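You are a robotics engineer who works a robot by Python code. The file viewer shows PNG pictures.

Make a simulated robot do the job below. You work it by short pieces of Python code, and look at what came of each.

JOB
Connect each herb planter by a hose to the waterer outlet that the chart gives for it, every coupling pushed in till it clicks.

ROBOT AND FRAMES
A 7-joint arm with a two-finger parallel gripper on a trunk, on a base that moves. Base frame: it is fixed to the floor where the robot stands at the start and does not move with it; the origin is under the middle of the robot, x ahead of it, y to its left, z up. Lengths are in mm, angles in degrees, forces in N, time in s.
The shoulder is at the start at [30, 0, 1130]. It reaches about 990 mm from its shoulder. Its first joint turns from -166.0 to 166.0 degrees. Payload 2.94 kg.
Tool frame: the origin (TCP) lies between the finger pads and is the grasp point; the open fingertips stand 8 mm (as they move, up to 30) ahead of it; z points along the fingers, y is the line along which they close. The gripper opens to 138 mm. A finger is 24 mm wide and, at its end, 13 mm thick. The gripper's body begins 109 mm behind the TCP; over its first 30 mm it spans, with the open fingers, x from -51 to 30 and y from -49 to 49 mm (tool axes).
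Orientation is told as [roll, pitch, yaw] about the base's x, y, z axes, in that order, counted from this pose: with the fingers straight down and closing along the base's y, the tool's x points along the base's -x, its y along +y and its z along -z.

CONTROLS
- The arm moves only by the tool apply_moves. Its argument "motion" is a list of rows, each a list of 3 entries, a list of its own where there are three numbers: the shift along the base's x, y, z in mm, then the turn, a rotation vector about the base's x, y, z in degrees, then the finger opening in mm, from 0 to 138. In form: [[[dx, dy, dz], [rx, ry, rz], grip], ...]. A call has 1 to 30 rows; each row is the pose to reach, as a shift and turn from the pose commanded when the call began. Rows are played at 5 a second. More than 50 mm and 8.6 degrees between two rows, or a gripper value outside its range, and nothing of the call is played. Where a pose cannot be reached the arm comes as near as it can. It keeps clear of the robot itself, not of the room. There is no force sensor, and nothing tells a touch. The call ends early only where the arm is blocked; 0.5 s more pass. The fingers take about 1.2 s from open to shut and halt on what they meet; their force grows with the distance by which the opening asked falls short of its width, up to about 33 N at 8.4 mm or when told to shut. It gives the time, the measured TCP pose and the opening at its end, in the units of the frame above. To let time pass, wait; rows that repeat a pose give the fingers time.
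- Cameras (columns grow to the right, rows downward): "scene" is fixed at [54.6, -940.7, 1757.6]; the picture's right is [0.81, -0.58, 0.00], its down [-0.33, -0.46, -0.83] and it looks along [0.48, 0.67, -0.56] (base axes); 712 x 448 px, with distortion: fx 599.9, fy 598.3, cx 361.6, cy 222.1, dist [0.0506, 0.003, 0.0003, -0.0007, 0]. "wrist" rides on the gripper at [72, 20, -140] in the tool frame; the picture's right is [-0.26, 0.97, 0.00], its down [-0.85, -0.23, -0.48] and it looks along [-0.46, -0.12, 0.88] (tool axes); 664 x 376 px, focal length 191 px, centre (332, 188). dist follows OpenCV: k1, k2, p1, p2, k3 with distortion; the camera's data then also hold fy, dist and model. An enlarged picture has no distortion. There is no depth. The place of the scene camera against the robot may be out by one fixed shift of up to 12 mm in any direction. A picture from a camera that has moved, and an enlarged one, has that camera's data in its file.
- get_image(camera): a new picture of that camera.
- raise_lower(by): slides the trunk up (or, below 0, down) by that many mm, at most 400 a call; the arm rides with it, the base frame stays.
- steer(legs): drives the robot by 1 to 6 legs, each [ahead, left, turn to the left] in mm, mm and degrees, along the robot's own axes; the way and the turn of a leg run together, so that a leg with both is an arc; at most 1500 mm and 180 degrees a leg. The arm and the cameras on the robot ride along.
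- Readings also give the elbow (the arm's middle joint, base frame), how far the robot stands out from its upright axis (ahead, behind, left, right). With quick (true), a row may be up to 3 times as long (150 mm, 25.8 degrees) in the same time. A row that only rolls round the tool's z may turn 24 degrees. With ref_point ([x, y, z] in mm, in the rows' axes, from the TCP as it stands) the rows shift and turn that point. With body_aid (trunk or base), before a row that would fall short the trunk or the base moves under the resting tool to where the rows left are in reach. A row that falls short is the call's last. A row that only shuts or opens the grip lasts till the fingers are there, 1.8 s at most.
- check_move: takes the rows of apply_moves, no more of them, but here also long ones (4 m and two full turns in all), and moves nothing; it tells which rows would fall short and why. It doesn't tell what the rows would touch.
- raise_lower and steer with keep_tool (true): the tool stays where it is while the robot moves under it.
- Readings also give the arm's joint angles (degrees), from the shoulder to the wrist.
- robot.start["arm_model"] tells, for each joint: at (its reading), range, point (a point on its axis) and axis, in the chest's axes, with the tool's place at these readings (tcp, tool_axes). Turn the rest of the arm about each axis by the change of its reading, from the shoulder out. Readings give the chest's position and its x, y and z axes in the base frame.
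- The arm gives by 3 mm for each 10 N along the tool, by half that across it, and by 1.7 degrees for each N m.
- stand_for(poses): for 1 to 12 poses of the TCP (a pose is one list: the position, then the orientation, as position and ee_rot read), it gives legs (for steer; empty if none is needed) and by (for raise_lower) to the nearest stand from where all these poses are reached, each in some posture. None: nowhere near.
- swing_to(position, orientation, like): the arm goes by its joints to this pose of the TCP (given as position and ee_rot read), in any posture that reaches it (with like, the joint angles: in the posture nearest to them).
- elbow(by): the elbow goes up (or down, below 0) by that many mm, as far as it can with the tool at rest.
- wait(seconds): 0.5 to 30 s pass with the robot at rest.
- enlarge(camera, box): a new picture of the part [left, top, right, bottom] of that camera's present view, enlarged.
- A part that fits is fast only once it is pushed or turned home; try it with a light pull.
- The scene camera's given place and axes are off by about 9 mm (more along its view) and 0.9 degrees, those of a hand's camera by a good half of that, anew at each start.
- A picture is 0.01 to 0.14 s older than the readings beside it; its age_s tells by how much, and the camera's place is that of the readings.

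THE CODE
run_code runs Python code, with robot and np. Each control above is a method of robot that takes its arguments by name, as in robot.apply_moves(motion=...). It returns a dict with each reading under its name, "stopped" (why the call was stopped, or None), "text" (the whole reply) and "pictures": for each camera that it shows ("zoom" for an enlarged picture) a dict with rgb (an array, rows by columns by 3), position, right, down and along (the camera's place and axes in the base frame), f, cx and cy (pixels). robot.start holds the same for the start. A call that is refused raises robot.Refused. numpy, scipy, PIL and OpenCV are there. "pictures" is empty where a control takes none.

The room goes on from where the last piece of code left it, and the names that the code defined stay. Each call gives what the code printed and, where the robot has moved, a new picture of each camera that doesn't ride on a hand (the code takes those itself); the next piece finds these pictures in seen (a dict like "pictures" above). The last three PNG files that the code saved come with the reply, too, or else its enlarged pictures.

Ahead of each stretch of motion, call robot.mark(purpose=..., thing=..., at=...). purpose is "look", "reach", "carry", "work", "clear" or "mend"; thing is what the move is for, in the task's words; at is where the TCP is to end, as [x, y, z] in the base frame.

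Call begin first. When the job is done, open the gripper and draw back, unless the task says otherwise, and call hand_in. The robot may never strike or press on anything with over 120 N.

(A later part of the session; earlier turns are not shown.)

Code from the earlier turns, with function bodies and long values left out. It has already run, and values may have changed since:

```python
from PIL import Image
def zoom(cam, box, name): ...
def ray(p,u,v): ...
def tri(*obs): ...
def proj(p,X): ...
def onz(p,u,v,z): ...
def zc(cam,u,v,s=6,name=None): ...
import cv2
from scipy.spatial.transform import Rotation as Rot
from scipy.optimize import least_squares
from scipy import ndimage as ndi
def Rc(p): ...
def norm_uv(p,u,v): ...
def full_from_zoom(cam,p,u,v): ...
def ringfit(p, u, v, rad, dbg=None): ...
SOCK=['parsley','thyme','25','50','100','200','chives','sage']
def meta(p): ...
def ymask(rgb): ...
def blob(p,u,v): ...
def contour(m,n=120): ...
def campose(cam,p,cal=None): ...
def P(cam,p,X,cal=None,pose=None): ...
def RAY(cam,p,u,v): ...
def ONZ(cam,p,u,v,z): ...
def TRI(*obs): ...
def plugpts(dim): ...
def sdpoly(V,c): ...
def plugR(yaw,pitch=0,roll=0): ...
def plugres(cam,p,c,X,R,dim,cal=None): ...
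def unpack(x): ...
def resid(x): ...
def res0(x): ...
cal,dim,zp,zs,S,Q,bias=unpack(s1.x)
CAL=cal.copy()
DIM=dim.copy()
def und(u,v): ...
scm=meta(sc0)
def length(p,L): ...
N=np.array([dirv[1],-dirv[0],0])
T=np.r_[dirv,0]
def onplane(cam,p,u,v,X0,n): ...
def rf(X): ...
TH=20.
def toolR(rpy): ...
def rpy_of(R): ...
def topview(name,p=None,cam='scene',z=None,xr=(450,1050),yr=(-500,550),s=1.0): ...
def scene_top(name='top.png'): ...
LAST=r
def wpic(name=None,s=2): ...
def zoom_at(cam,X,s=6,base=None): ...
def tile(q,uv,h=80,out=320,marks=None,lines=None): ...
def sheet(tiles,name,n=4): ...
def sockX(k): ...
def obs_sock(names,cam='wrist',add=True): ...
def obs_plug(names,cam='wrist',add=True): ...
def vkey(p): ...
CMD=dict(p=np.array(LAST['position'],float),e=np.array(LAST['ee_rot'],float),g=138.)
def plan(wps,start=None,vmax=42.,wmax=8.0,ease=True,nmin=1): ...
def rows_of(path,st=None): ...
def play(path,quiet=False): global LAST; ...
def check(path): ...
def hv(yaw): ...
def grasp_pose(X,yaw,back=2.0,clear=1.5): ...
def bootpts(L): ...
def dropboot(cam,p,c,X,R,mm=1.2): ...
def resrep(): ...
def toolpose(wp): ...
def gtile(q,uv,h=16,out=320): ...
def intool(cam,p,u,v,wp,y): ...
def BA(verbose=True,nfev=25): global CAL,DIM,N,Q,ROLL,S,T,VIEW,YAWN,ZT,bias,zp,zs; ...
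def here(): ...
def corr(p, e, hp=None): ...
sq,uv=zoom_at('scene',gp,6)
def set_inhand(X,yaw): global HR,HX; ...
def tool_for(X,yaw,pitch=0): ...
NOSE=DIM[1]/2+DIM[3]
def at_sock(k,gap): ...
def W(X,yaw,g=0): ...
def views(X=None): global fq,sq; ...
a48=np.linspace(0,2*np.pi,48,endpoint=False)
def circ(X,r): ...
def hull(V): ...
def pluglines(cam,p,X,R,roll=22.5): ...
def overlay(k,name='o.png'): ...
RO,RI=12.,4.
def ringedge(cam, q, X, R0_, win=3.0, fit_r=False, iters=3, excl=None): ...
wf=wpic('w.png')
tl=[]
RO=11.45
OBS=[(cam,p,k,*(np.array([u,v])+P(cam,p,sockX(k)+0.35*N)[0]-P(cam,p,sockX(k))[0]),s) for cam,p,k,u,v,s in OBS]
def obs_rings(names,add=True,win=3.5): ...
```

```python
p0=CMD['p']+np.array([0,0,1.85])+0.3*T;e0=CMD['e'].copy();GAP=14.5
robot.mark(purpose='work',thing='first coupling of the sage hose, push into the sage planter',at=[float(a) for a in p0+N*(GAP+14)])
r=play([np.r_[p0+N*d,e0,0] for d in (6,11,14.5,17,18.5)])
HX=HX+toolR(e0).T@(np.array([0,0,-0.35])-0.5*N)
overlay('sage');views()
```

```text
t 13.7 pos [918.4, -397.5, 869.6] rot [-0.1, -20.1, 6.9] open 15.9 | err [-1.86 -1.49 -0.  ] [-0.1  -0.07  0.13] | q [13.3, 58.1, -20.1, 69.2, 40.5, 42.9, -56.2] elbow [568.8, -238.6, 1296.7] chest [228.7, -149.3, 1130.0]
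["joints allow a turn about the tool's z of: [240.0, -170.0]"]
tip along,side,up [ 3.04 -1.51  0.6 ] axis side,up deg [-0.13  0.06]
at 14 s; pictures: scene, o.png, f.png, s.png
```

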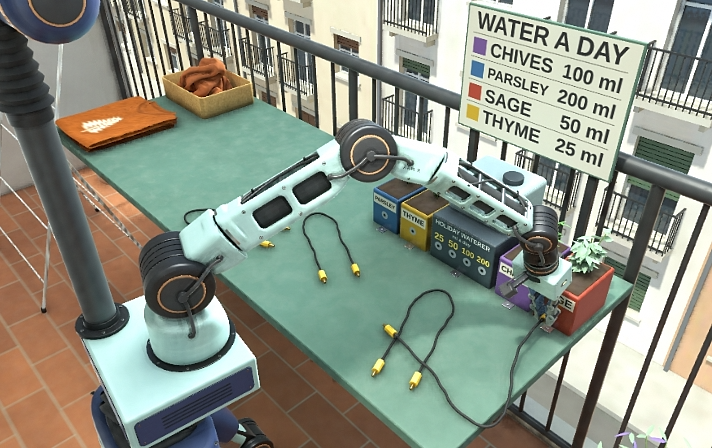

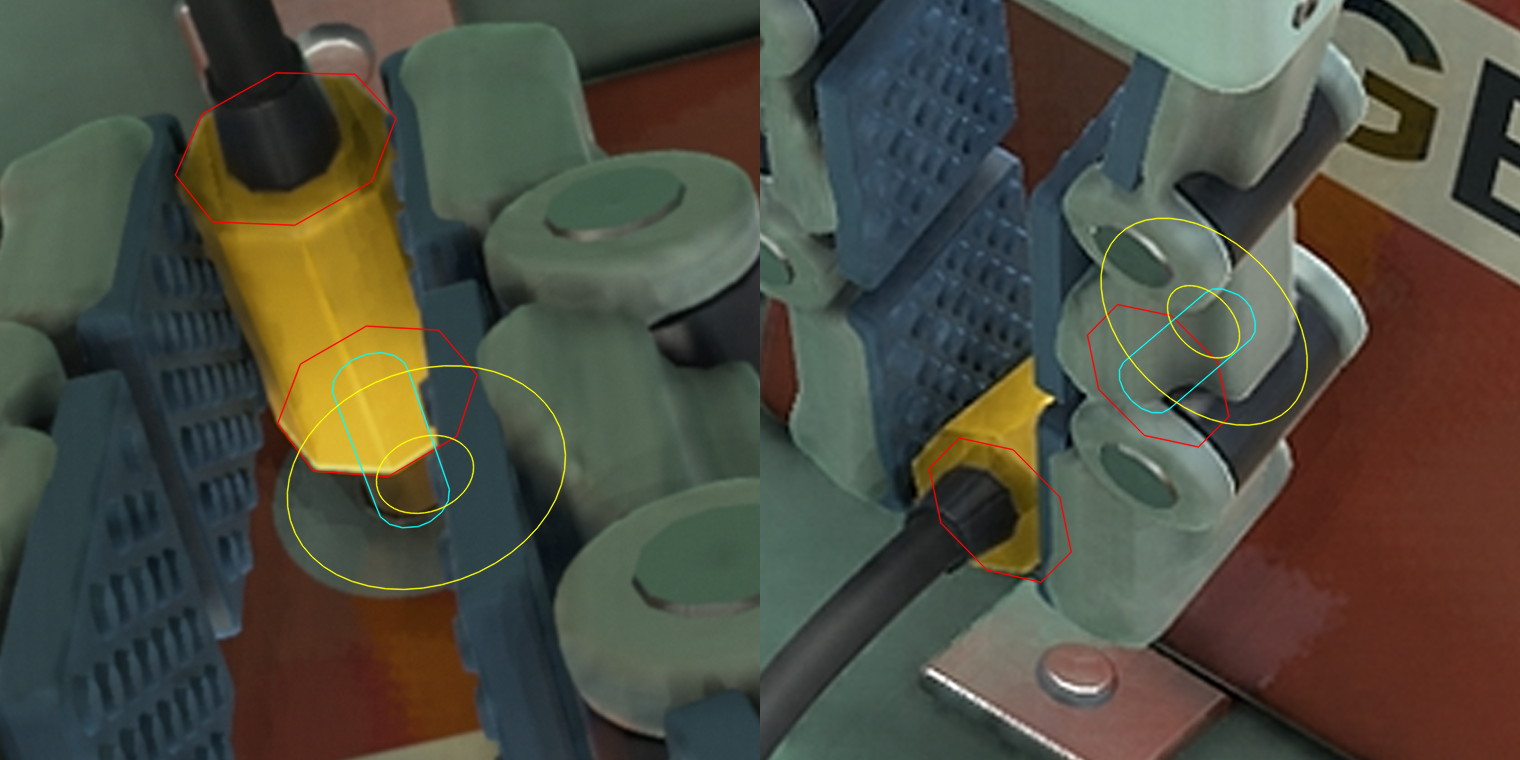

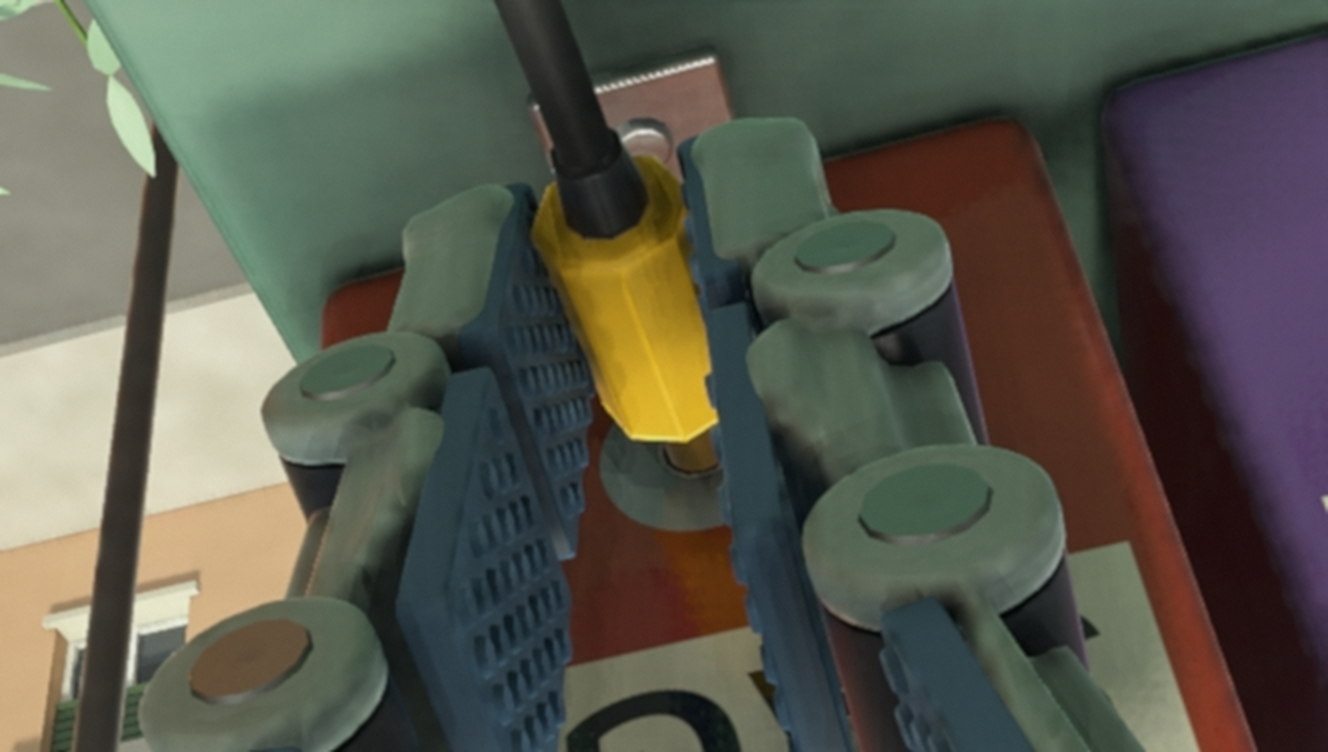

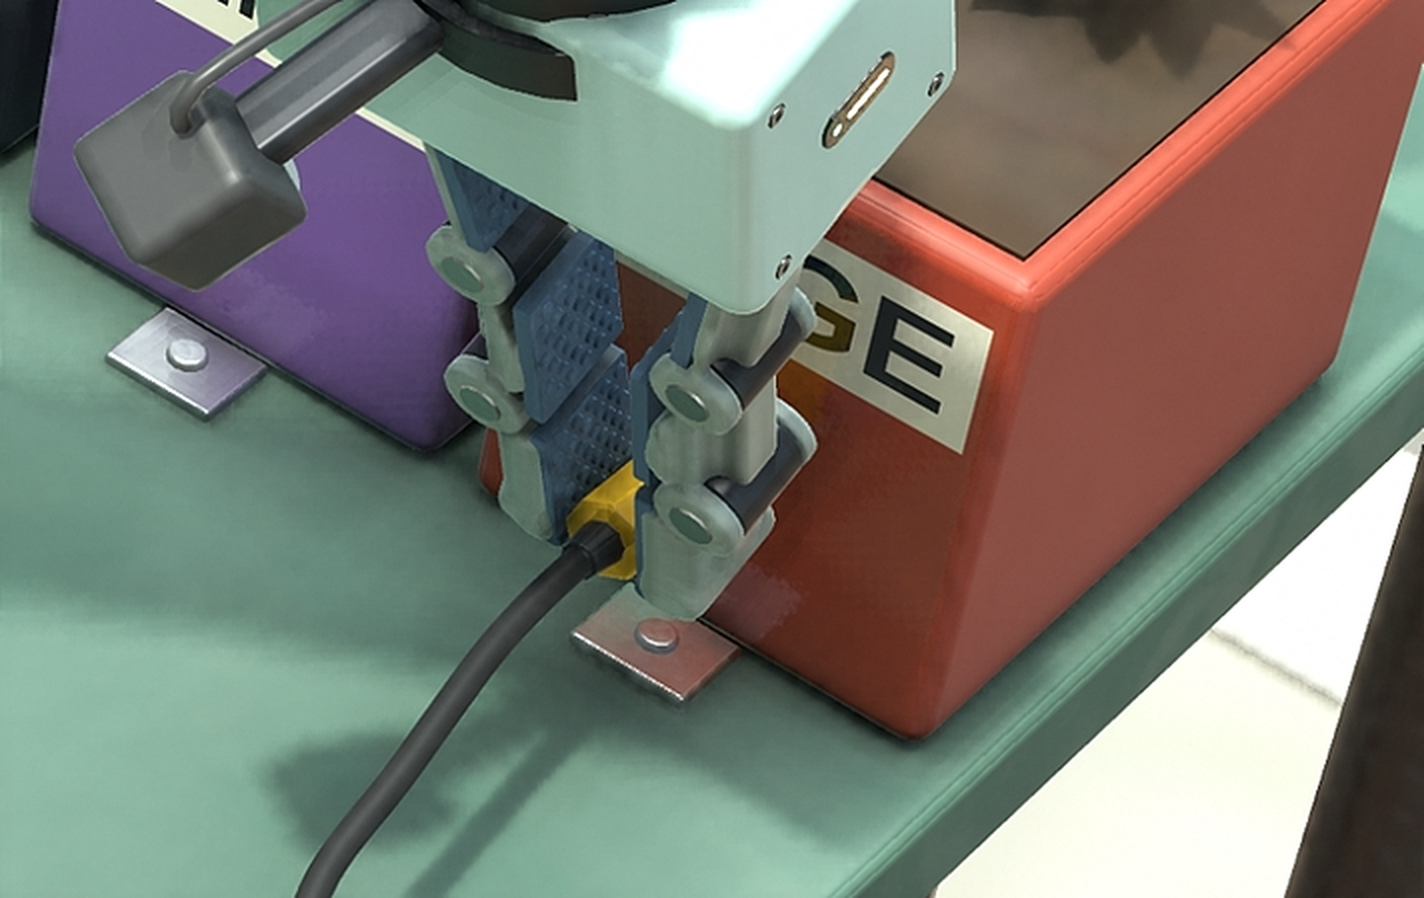

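```python
DONE=[]
def locate(k=None,names=None,add=False,show=None,win=2.5):
    # tool pose from the rings in the wrist view; with k: pin tip against that socket
    base=meta(wpic());ob=[];tl=[]
    for n_ in names or [s for s in SOCK if s not in DONE]:
        X=sockX(n_);U,V=P('wrist',base,X)[0];dz=(X-base['position'])@base['along']
        if not(14<U<650 and 14<V<362 and dz>0): continue
        q_,uv=zoom_at('wrist',X,5,base)
        try: c,off,rr,n,E=ringedge('wrist',q_,X,RO,win)
        except Exception as ex: continue
        tl.append(tile(q_,uv,q_['f']*20/dz,marks=[(E,(255,0,0)),(c,(0,255,0))]))
        print(' ',n_,off,n,end=';')
        if n>=28: ob.append(('wrist',meta(q_),n_,c[0],c[1],0.7 if n>70 else 1.3))
    print()
    if show and tl: sheet(tl,show,min(len(tl),4))
    def f(v):
        c=CAL.copy();c[6:]+=v
        return np.concatenate([v/np.array([.6,.6,.6,.1,.1,.1])]+[(P('wrist',p,sockX(n_),c)[0]-[u,w])/s for _,p,n_,u,w,s in ob])
    s=least_squares(f,np.zeros(6),loss='soft_l1',f_scale=1.5);v=s.x
    if add: OBS.extend(ob)
    R=Rc(base);wp=dict(base);wp.pop('_R',None);R2=R@Rot.from_rotvec(np.radians(v[3:])).as_matrix()
    # rotation noise is taken about the true camera centre
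    wp.update(position=np.array(base['position'])+R@v[:3]+(R-R2)@CAL[6:9],right=R2[:,0],down=R2[:,1],along=R2[:,2])
    t,Rt=toolpose(wp);d=t-CMD['p']
    print('view noise',v,'res',s.fun[6:],'\ntool-cmd (N,T,z)',np.array([d@N,d@T,d[2]]),'rpy',rpy_of(Rt))
    if k:
        Rp=Rt@HR;tip=t+Rt@HX+Rp[:,0]*NOSE-sockX(k);out=np.array([tip@N,tip@T,tip[2]])
        print('TIP along,side,up',out,'axis side,up deg',np.degrees([Rp[:,0]@T,Rp[2,0]]));return out
locate('sage',show='t.png',add=True)
```

```text
50 [-3.58  0.65] 90;  100 [-3.13  0.63] 90;  200 [-2.73  0.58] 90;  chives [-2.05  0.53] 90;  sage [-1.2   0.54] 34;
view noise [ 0.89 -0.52 -0.99  0.05  0.09 -0.03] res [-0.12 -0.04 -0.05 -0.05  0.28 -0.03  0.43 -0.04 -0.54 -0.03] 
tool-cmd (N,T,z) [-2.93 -0.31  0.02] rpy [ -0.09 -20.06   6.83]
TIP along,side,up [ 2.17 -0.04  0.87] axis side,up deg [-0.04  0.03]
at 14 s; pictures: t.png
```

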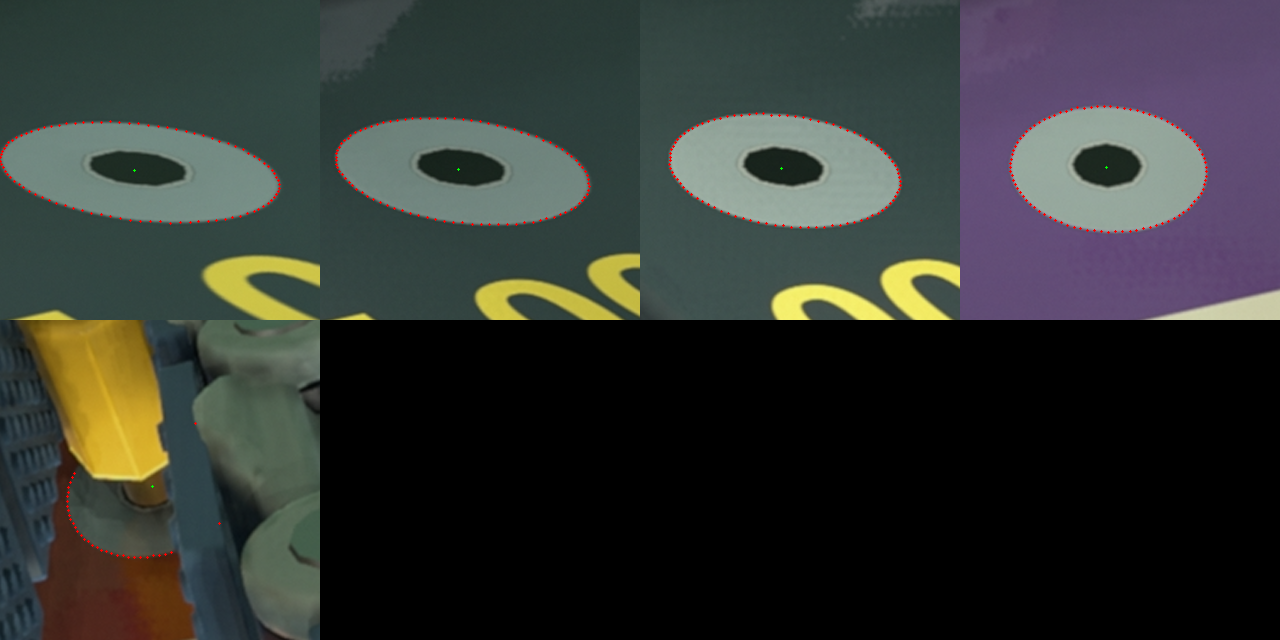

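```python
import os,glob
fs=sorted(glob.glob('*.png'));print(fs[-40:])
t,R,wp=here()
hub=t+R@[15,-17,-5]
dcmd=18.5*N+0.3*T+[0,0,1.85]
print(P('scene',sq,hub)-P('scene',sq,hub-dcmd), P('scene',sq,hub)*2, 'per mm N',P('scene',sq,hub)-P('scene',sq,hub-N),'per mm z',P('scene',sq,hub)-P('scene',sq,hub-[0,0,1]))
im=Image.open(fs[-12]);print(im.info)
print(LAST['text'])
```

```text
['a.png', 'b.png', 'f.png', 'g.png', 'o.png', 's.png', 't.png', 'top.png', 'w.png', 'w0.png', 'w1.png', 'w2.png', 'w3.png', 'z1.png', 'z2.png', 'z3.png', 'z4.png', 'z5.png']
[[ 30.6  -30.61]] [[673.66 531.67]] per mm N [[ 1.63 -1.41]] per mm z [[ 0.49 -2.13]]
{}
time_s: 13.7
position: [918.4, -397.5, 869.6]
ee_rot: [-0.1, -20.1, 6.9]
opening: 15.9
joint angles: [13.3, 58.1, -20.1, 69.2, 40.5, 42.9, -56.2]
elbow: [568.8, -238.6, 1296.7]
joints allow a turn about the tool's z of: [240.0, -170.0]
trunk travel left (down, up): [-350.0, 104.0]
robot x, y, heading: [228.2, -149.8, -0.2]
stands out: [714.0, 283.0, 283.0, 311.0]
chest position: [228.7, -149.3, 1130.0]
chest axes: [[1.0, -0.0036, 0.0], [0.0036, 1.0, 0.0002], [0.0, -0.0002, 1.0]]
at 14 s; pictures: none, as the robot has not moved
```

```python
r=play([np.r_[p0+N*d,e0,0] for d in (22,25.5,28.5,31,32.5)])
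locate('sage');overlay('sage');views()
```

```text
t 14.9 pos [926.5, -397.7, 869.3] rot [-0.1, -19.2, 6.9] open 15.9 | err [-7.66 -3.35 -0.3 ] [-0.1   0.83  0.13] | q [12.0, 60.3, -22.7, 65.2, 41.3, 46.0, -54.6] elbow [577.3, -233.2, 1281.0] chest [227.6, -149.2, 1129.1]
["joints allow a turn about the tool's z of: [230.0, -160.0]"]
  50 [-3.62  0.45] 90;  100 [-3.35  0.51] 90;  200 [-3.06  0.55] 90;  chives [-2.41  0.59] 90;  sage [-1.21  0.77] 19;
view noise [ 1.42 -0.65 -0.78  0.06  0.09  0.01] res [-0.3   0.28  0.22 -0.08  0.48 -0.24 -0.1  -0.17] 
tool-cmd (N,T,z) [-8.34 -0.31 -0.53] rpy [  0.05 -19.26   6.94]
TIP along,side,up [10.41  0.13 -0.22] axis side,up deg [ 0.12 -0.76]
tip along,side,up [11.11 -1.85 -0.27] axis side,up deg [ 0.06 -0.73]
at 15 s; pictures: scene, o.png, f.png, s.png
```

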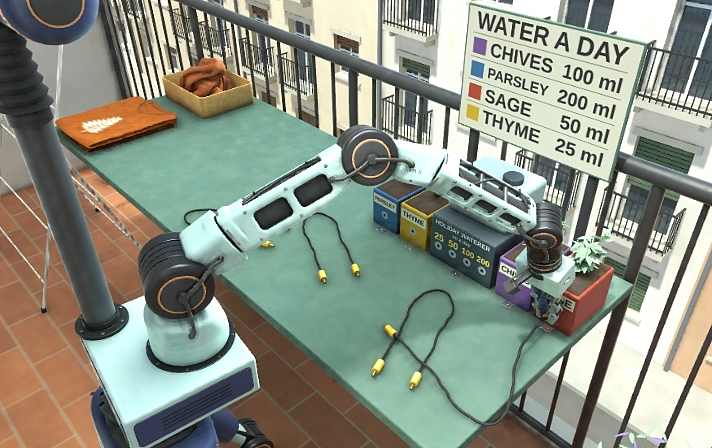

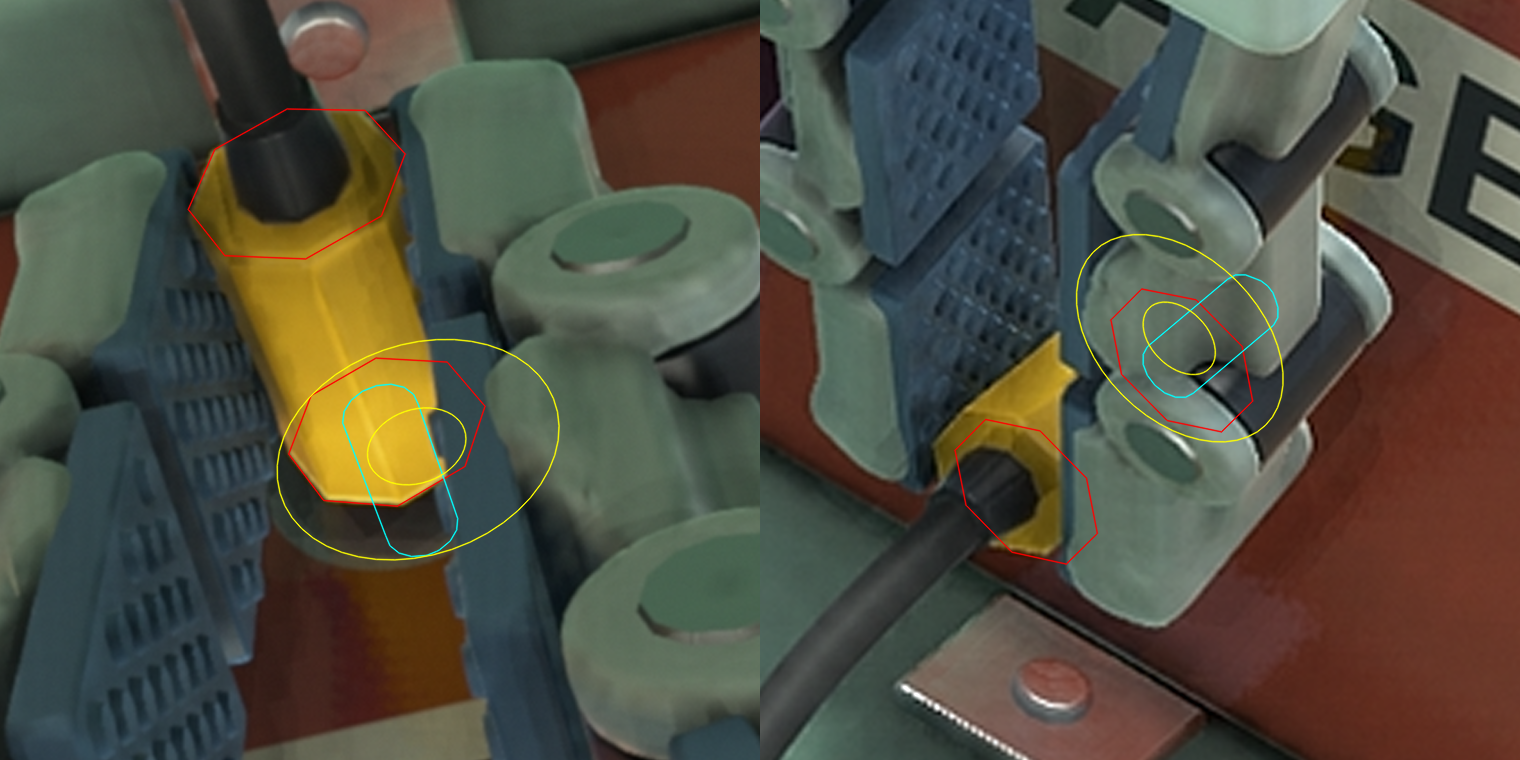

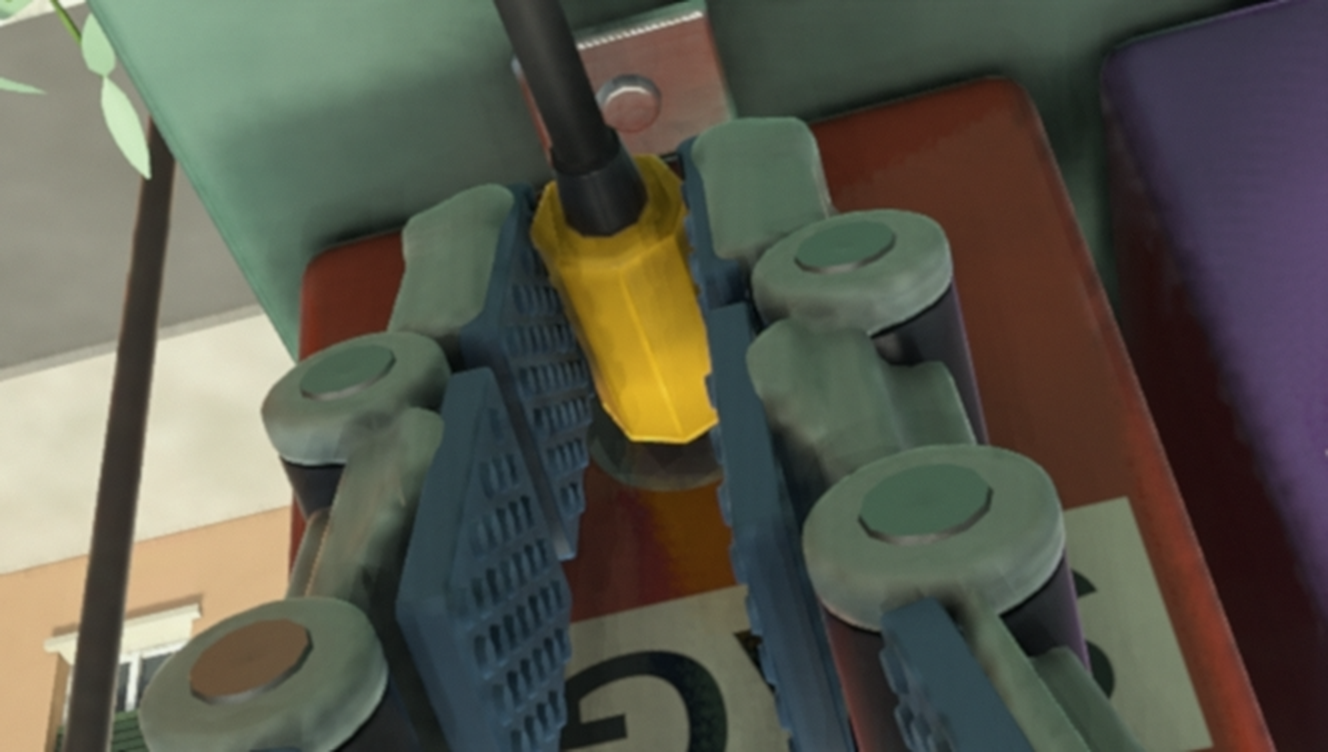

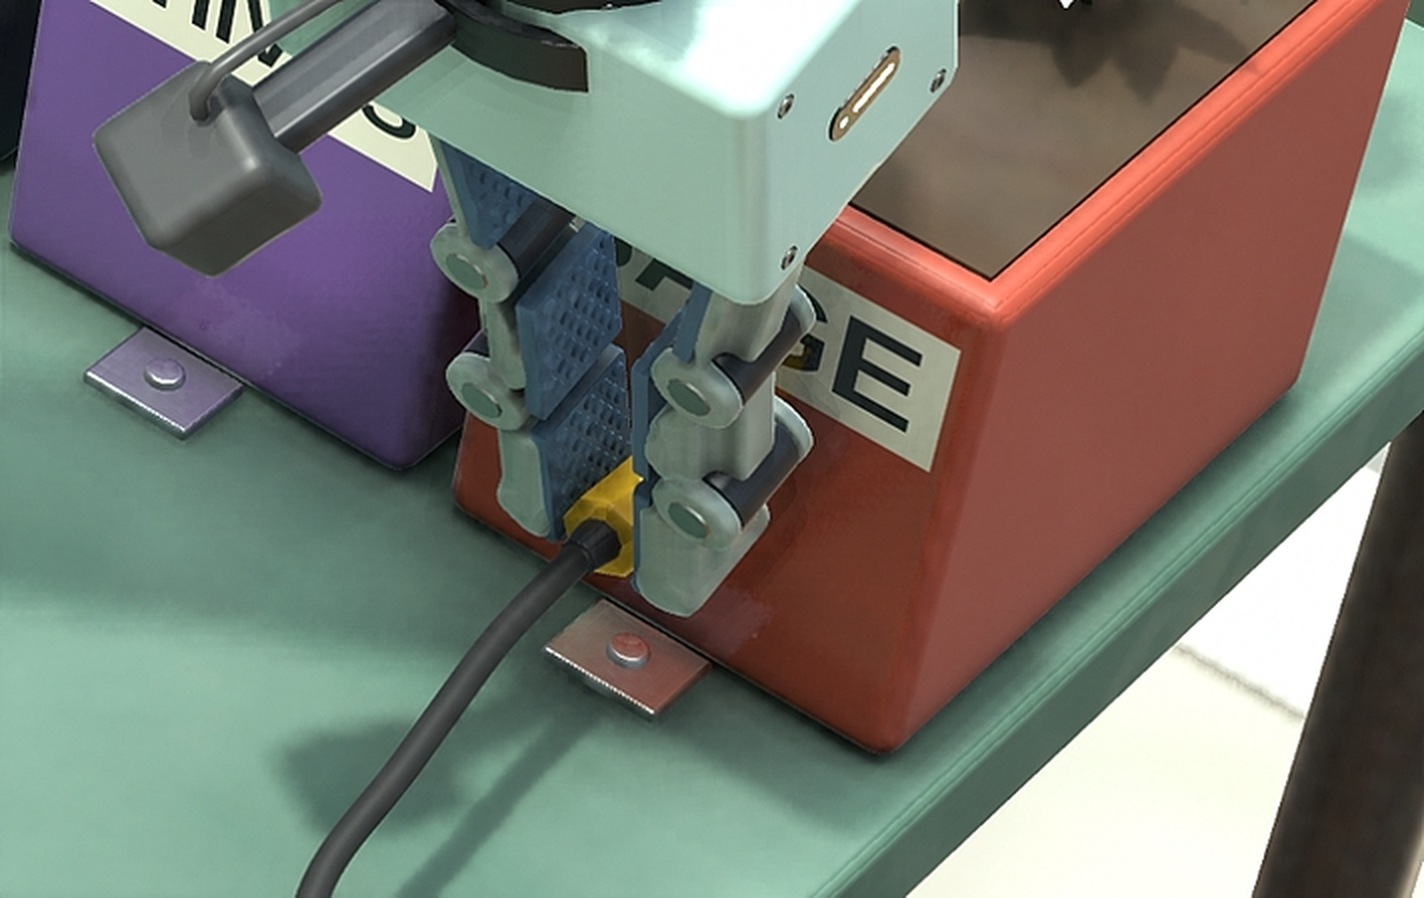

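```python
e1=e0+[0,-0.9,0];p1=p0+[0,0,-0.8]
r=play([np.r_[p1+N*d,e1,0] for d in (34.5,36.5)])
locate('sage');overlay('sage');views()
```

```text
t 15.5 pos [930.1, -396.0, 869.4] rot [0.0, -20.1, 6.6] open 15.9 | err [-8.04 -2.13  0.6 ] [ 0.    0.83 -0.17] | q [12.2, 60.4, -22.2, 65.2, 41.8, 45.0, -54.8] elbow [574.8, -231.1, 1280.0] chest [227.3, -149.3, 1129.1]
["joints allow a turn about the tool's z of: [230.0, -160.0]"]
  50 [-2.4  0.4] 80;  100 [-2.04  0.31] 90;  200 [-1.71  0.21] 90;  chives [-1.19  0.05] 90;  sage [ 2.1  -3.14] 24;
view noise [ 0.56 -0.11 -0.57  0.01  0.09 -0.06] res [-0.17 -0.18  0.09 -0.1   0.26  0.02  0.    0.25] 
tool-cmd (N,T,z) [-8.86 -0.34 -0.55] rpy [  0.   -20.05   6.73]
TIP along,side,up [14.23 -0.07 -0.51] axis side,up deg [-0.11  0.02]
tip along,side,up [14.54 -1.03 -0.85] axis side,up deg [-0.21  0.02]
at 16 s; pictures: scene, o.png, f.png, s.png
```

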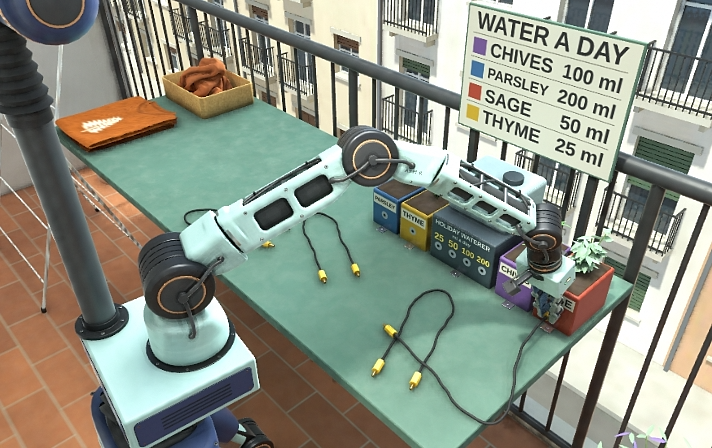

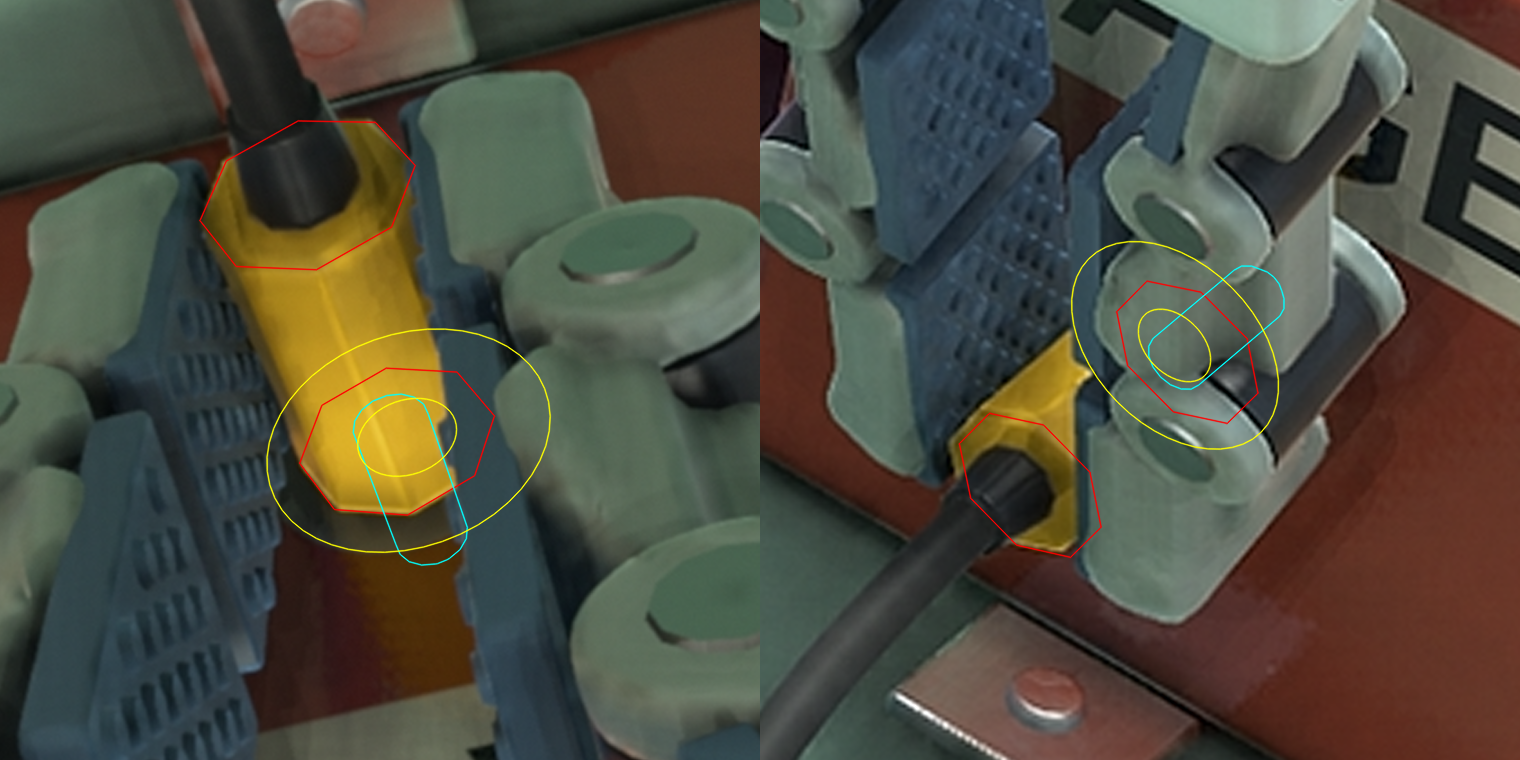

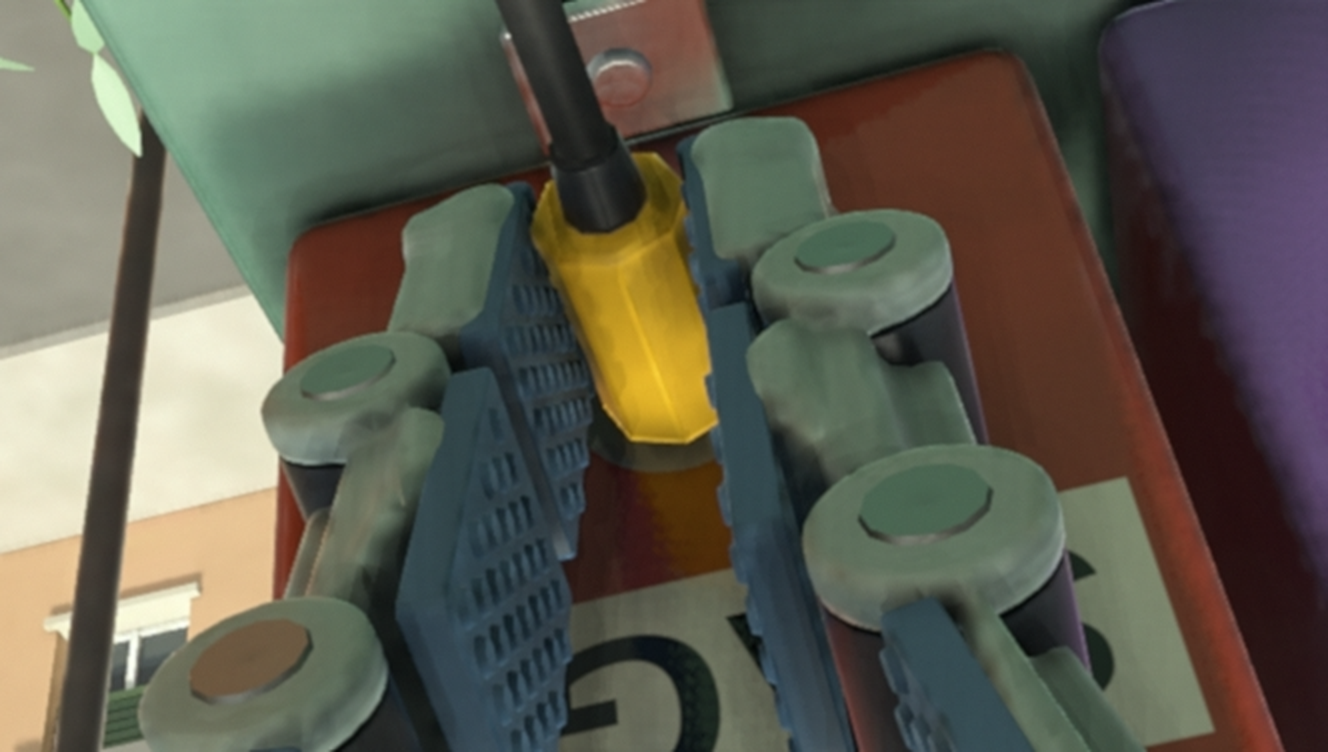

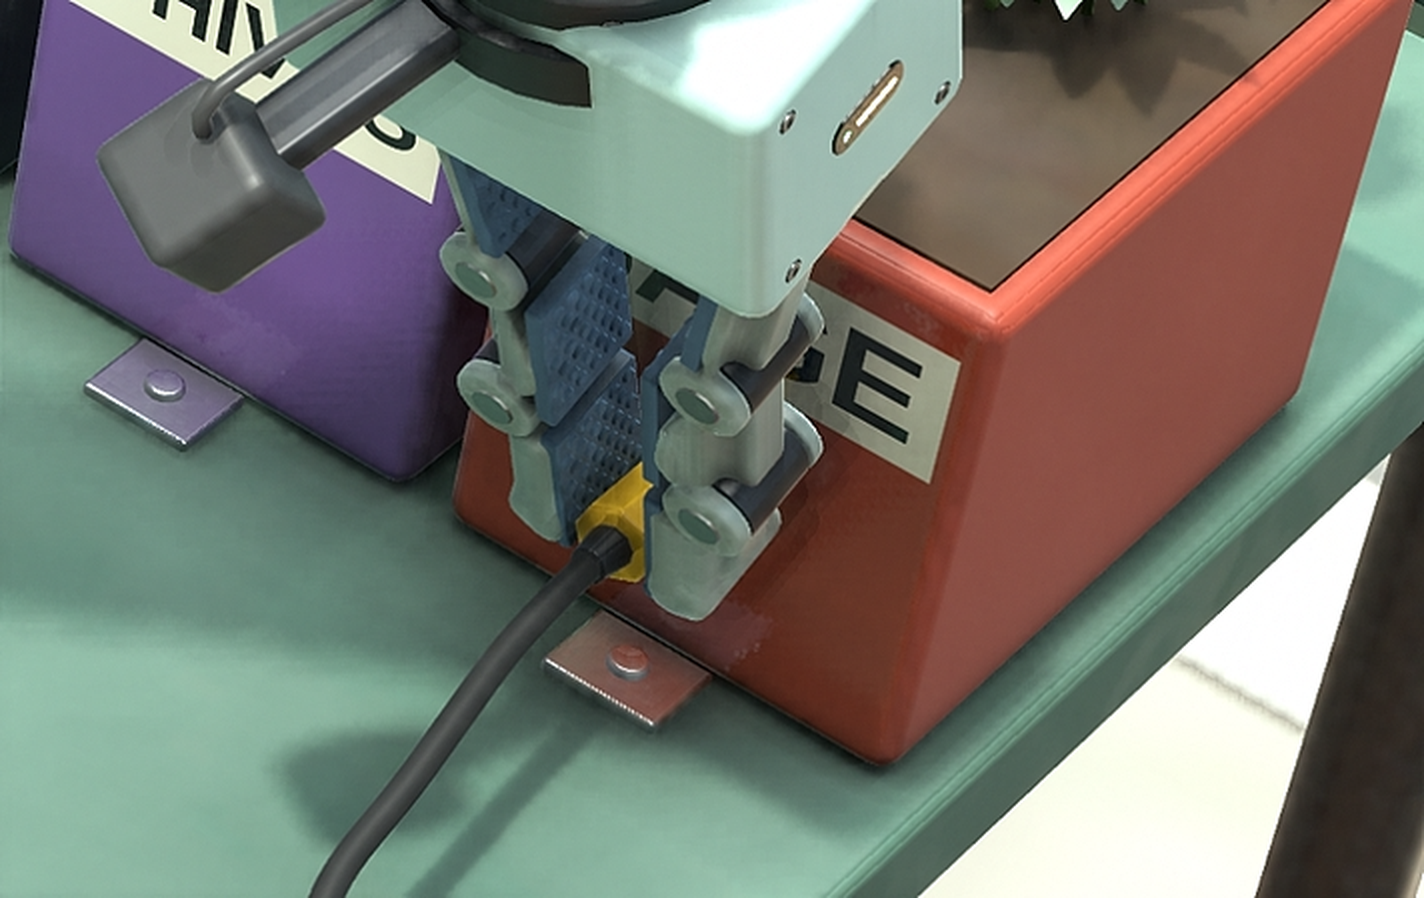

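```python
robot.mark(purpose='work',thing='sage coupling, light pull to check',at=[float(a) for a in p1+N*25.3])
r=play([np.r_[p1+N*30,(e0+e1)/2,0],np.r_[p1+N*25.3+[0,0,0.3],e0,0]])
locate('sage',names=['50','100','200','chives']);overlay('sage')
```

```text
t 16.2 pos [930.0, -395.6, 869.3] rot [-0.4, -20.2, 6.5] open 15.9 | err [ 2.98 -0.4   0.2 ] [-0.4  -0.17 -0.27] | q [12.0, 59.6, -22.1, 66.6, 41.9, 44.1, -55.0] elbow [573.2, -231.2, 1284.4] chest [230.7, -148.9, 1129.0]
["joints allow a turn about the tool's z of: [240.0, -160.0]"]
  100 [-3.19 -0.31] 89;  200 [-2.68 -0.34] 89;  chives [-1.8 -0.4] 90;
view noise [ 0.5   0.07 -1.35  0.01  0.19 -0.01] res [ 0.02 -0.1   0.29 -0.06 -0.15  0.2 ] 
tool-cmd (N,T,z) [ 2.53  0.04 -1.21] rpy [ -0.18 -20.21   6.5 ]
TIP along,side,up [14.5   0.03 -0.75] axis side,up deg [-0.4   0.19]
tip along,side,up [15.18 -1.33 -1.79] axis side,up deg [-0.55  0.16]
at 16 s; pictures: scene, o.png
```

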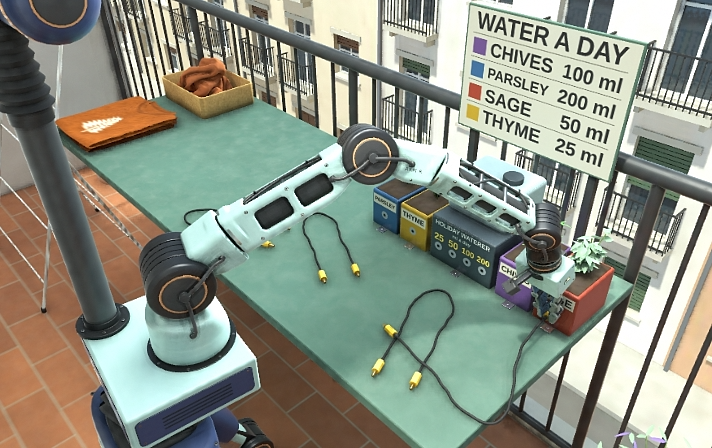

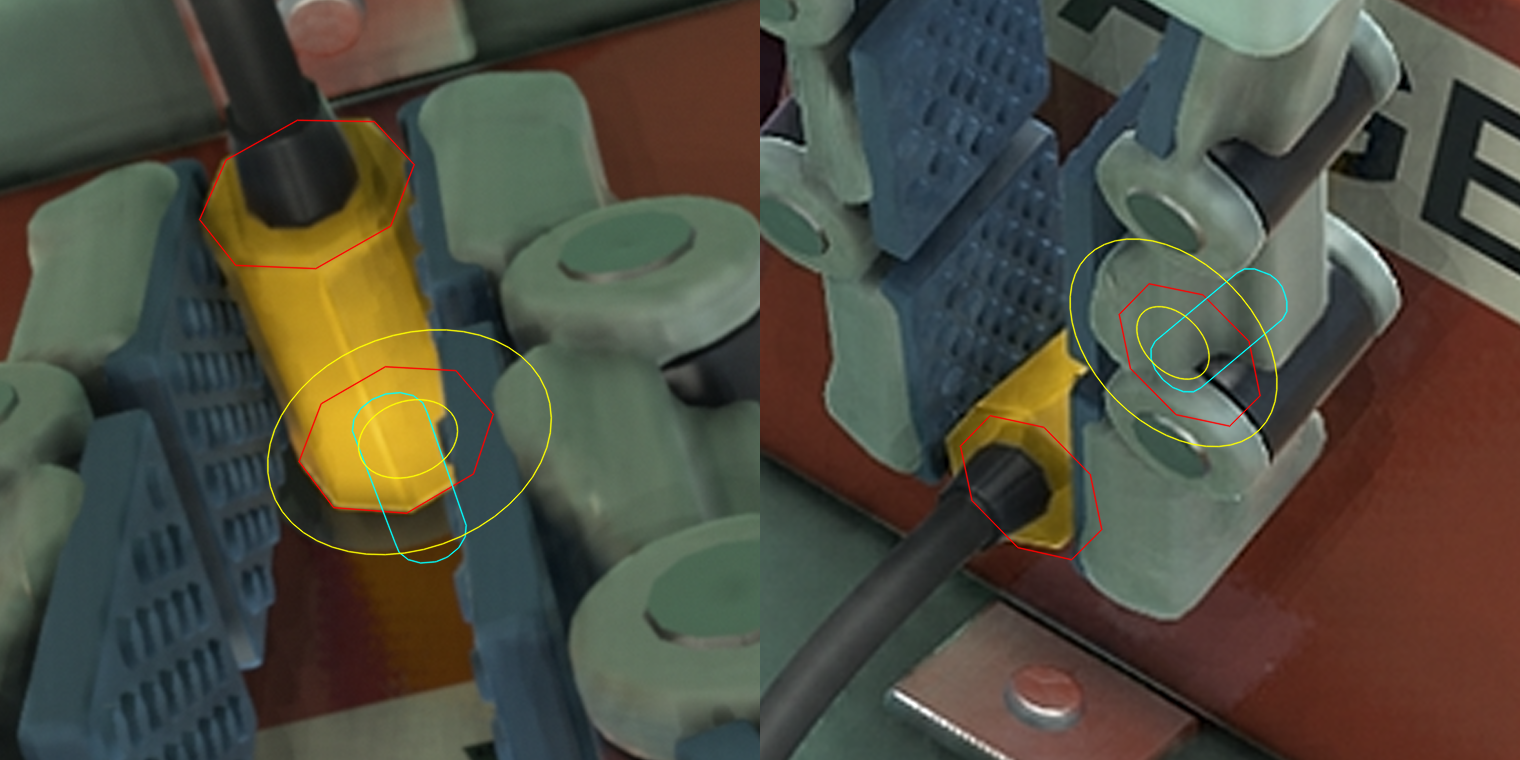

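```python
DONE.append('sage')
scene_top()
def fit_plug(X0,yaw0,cams=('scene',),free=False,name='t.png',prev=[],roll0=22.5,sz=1.5,sp=4.):
    # prev: earlier (cam, pic, contour) of the same plug at rest
    obs=list(prev);x=np.r_[X0,yaw0,0,roll0];raw=[]
    for cam in cams:
        q_,uv=zoom_at(cam,x[:3],6);c=contour(blob(q_,*uv),100);raw.append((cam,q_,c))
    def solve(x,obs,fs):
        def f(x):
            r=[(x[2]-zp)/sz,x[4]/sp,(x[5]-roll0)/15]
            return np.concatenate([r]+[(plugres(cam,q_,c,x[:3],plugR(*x[3:]),DIM)-bias[int(cam=='wrist')])/max(1.2,0.4*q_['f']/np.linalg.norm(x[:3]-q_['position'])) for cam,q_,c in obs])
        return least_squares(f,x,loss='soft_l1',f_scale=fs,diff_step=1e-5,x_scale=[1,1,1,3,3,10])
    s=solve(x,obs+raw,1.0)
    new=[(cam,q_,dropboot(cam,q_,c,s.x[:3],plugR(*s.x[3:]))) for cam,q_,c in raw]
    s=solve(s.x,obs+new,0.7);x=s.x
    print('plug',x,'rms',np.sqrt(np.mean(s.fun[3:]**2)))
    tl=[]
    for cam,q_,c in obs+new:
        dz=(x[:3]-q_['position'])@q_['along']
        tl.append(tile(q_,P(cam,q_,x[:3])[0],q_['f']*45/dz,640,marks=[(c,(0,0,255))],lines=pluglines(cam,q_,x[:3],plugR(*x[3:]),0)))
    sheet(tl,name,len(tl));return x,new
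def guess(u,v): return ONZ('scene',scm,*und(u,v),zp)
x,ob=fit_plug(guess(390,330),95)
```

```text
plug [ 660.12 -203.23  807.01   88.28    2.79   21.01] rms 0.3147603139104612
at 16 s; pictures: top.png, t.png
```

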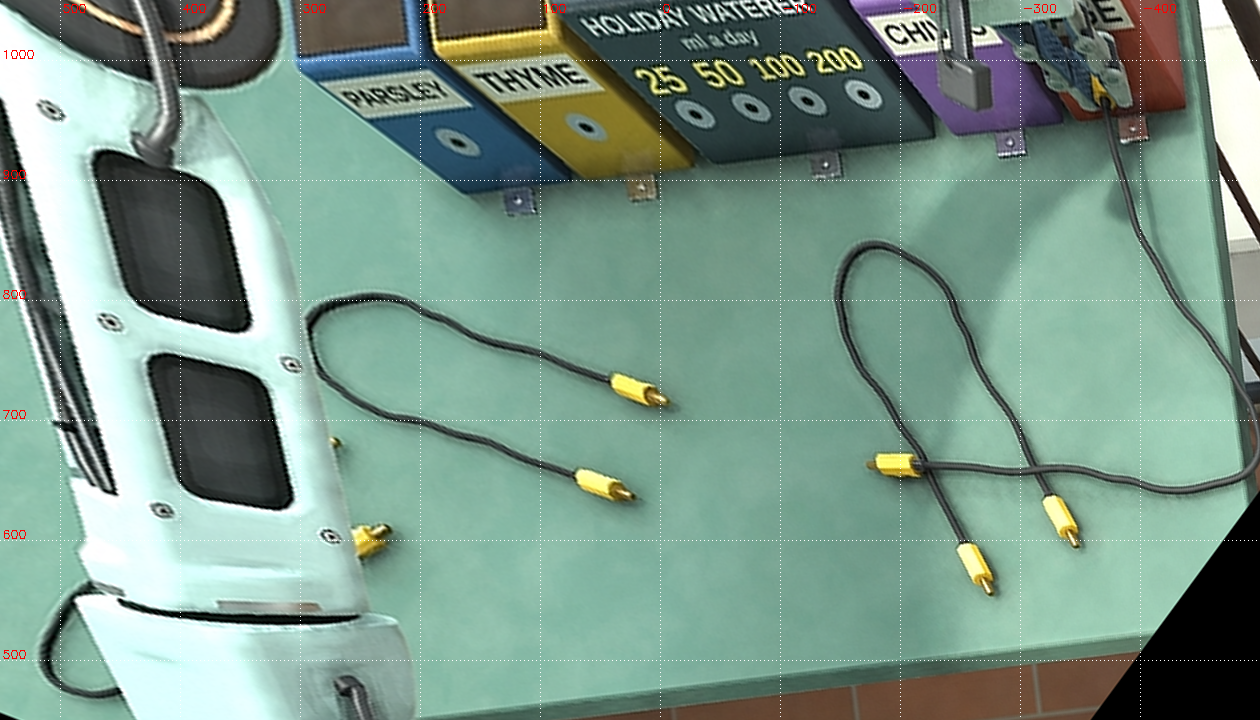

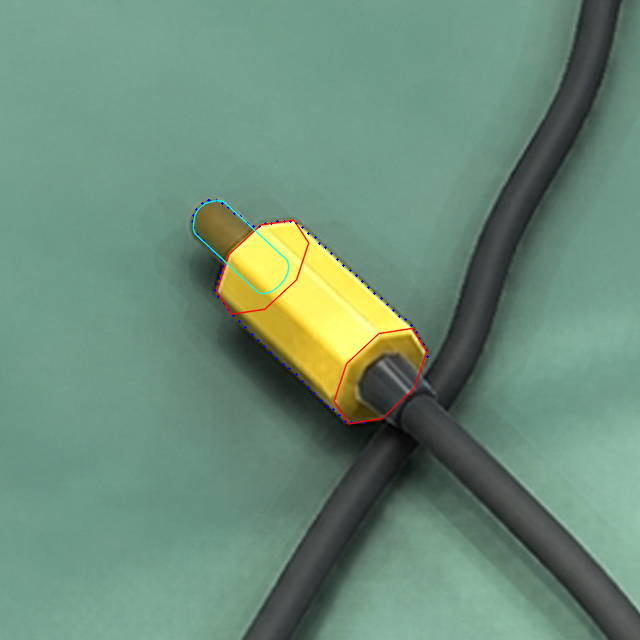

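```python
OFF=np.array([-0.8,-0.4,-0.8])   # tool minus command, free air
ZT=799.4
def release(g=30,thing='coupling'):
    robot.mark(purpose='clear',thing=thing,at=[float(a) for a in CMD['p']-14*N+[0,0,40]])
    return play([np.r_[CMD['p'],CMD['e'],g]],quiet=True)
def up_wp(g=30): return (CMD['p']-14*N+[0,0,40],CMD['e'].copy(),g)
xC2,obC2=x,ob
gp,ge=grasp_pose(x,x[3],back=1.5,clear=1.0)
release(30,'sage coupling')
path=plan([up_wp(),([790,-310,945],[0,-TH,48],30),(gp-OFF+14*hv(x[3])+[0,0,40],ge,30)]);print(len(path));check(path)
robot.mark(purpose='reach',thing='second coupling of the sage hose',at=[float(a) for a in gp])
play(path)
x,ob=fit_plug(xC2[:3],xC2[3],cams=('wrist',),prev=obC2)
wpic('w.png')
sq,uv=zoom_at('scene',sockX('sage'),6);Image.fromarray(sq['rgb']).resize((1424,898),Image.LANCZOS).save('s.png')
```

```text
13
every row is in reach
t 20.0 pos [659.7, -201.0, 874.4] rot [0.0, -20.2, 88.1] open 29.6 | err [-1.29 -0.41  0.9 ] [ 0.   -0.2  -0.18] | q [20.4, 32.2, 0.6, 118.1, 29.8, 40.2, -132.9] elbow [467.7, -226.3, 1418.3] chest [228.8, -149.0, 1131.1]
["joints allow a turn about the tool's z of: [330.0, -120.0]"]
plug [ 660.78 -202.74  805.96   88.01    2.87   21.43] rms 0.4629830739516624
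at 20 s; pictures: scene, t.png, w.png, s.png
```

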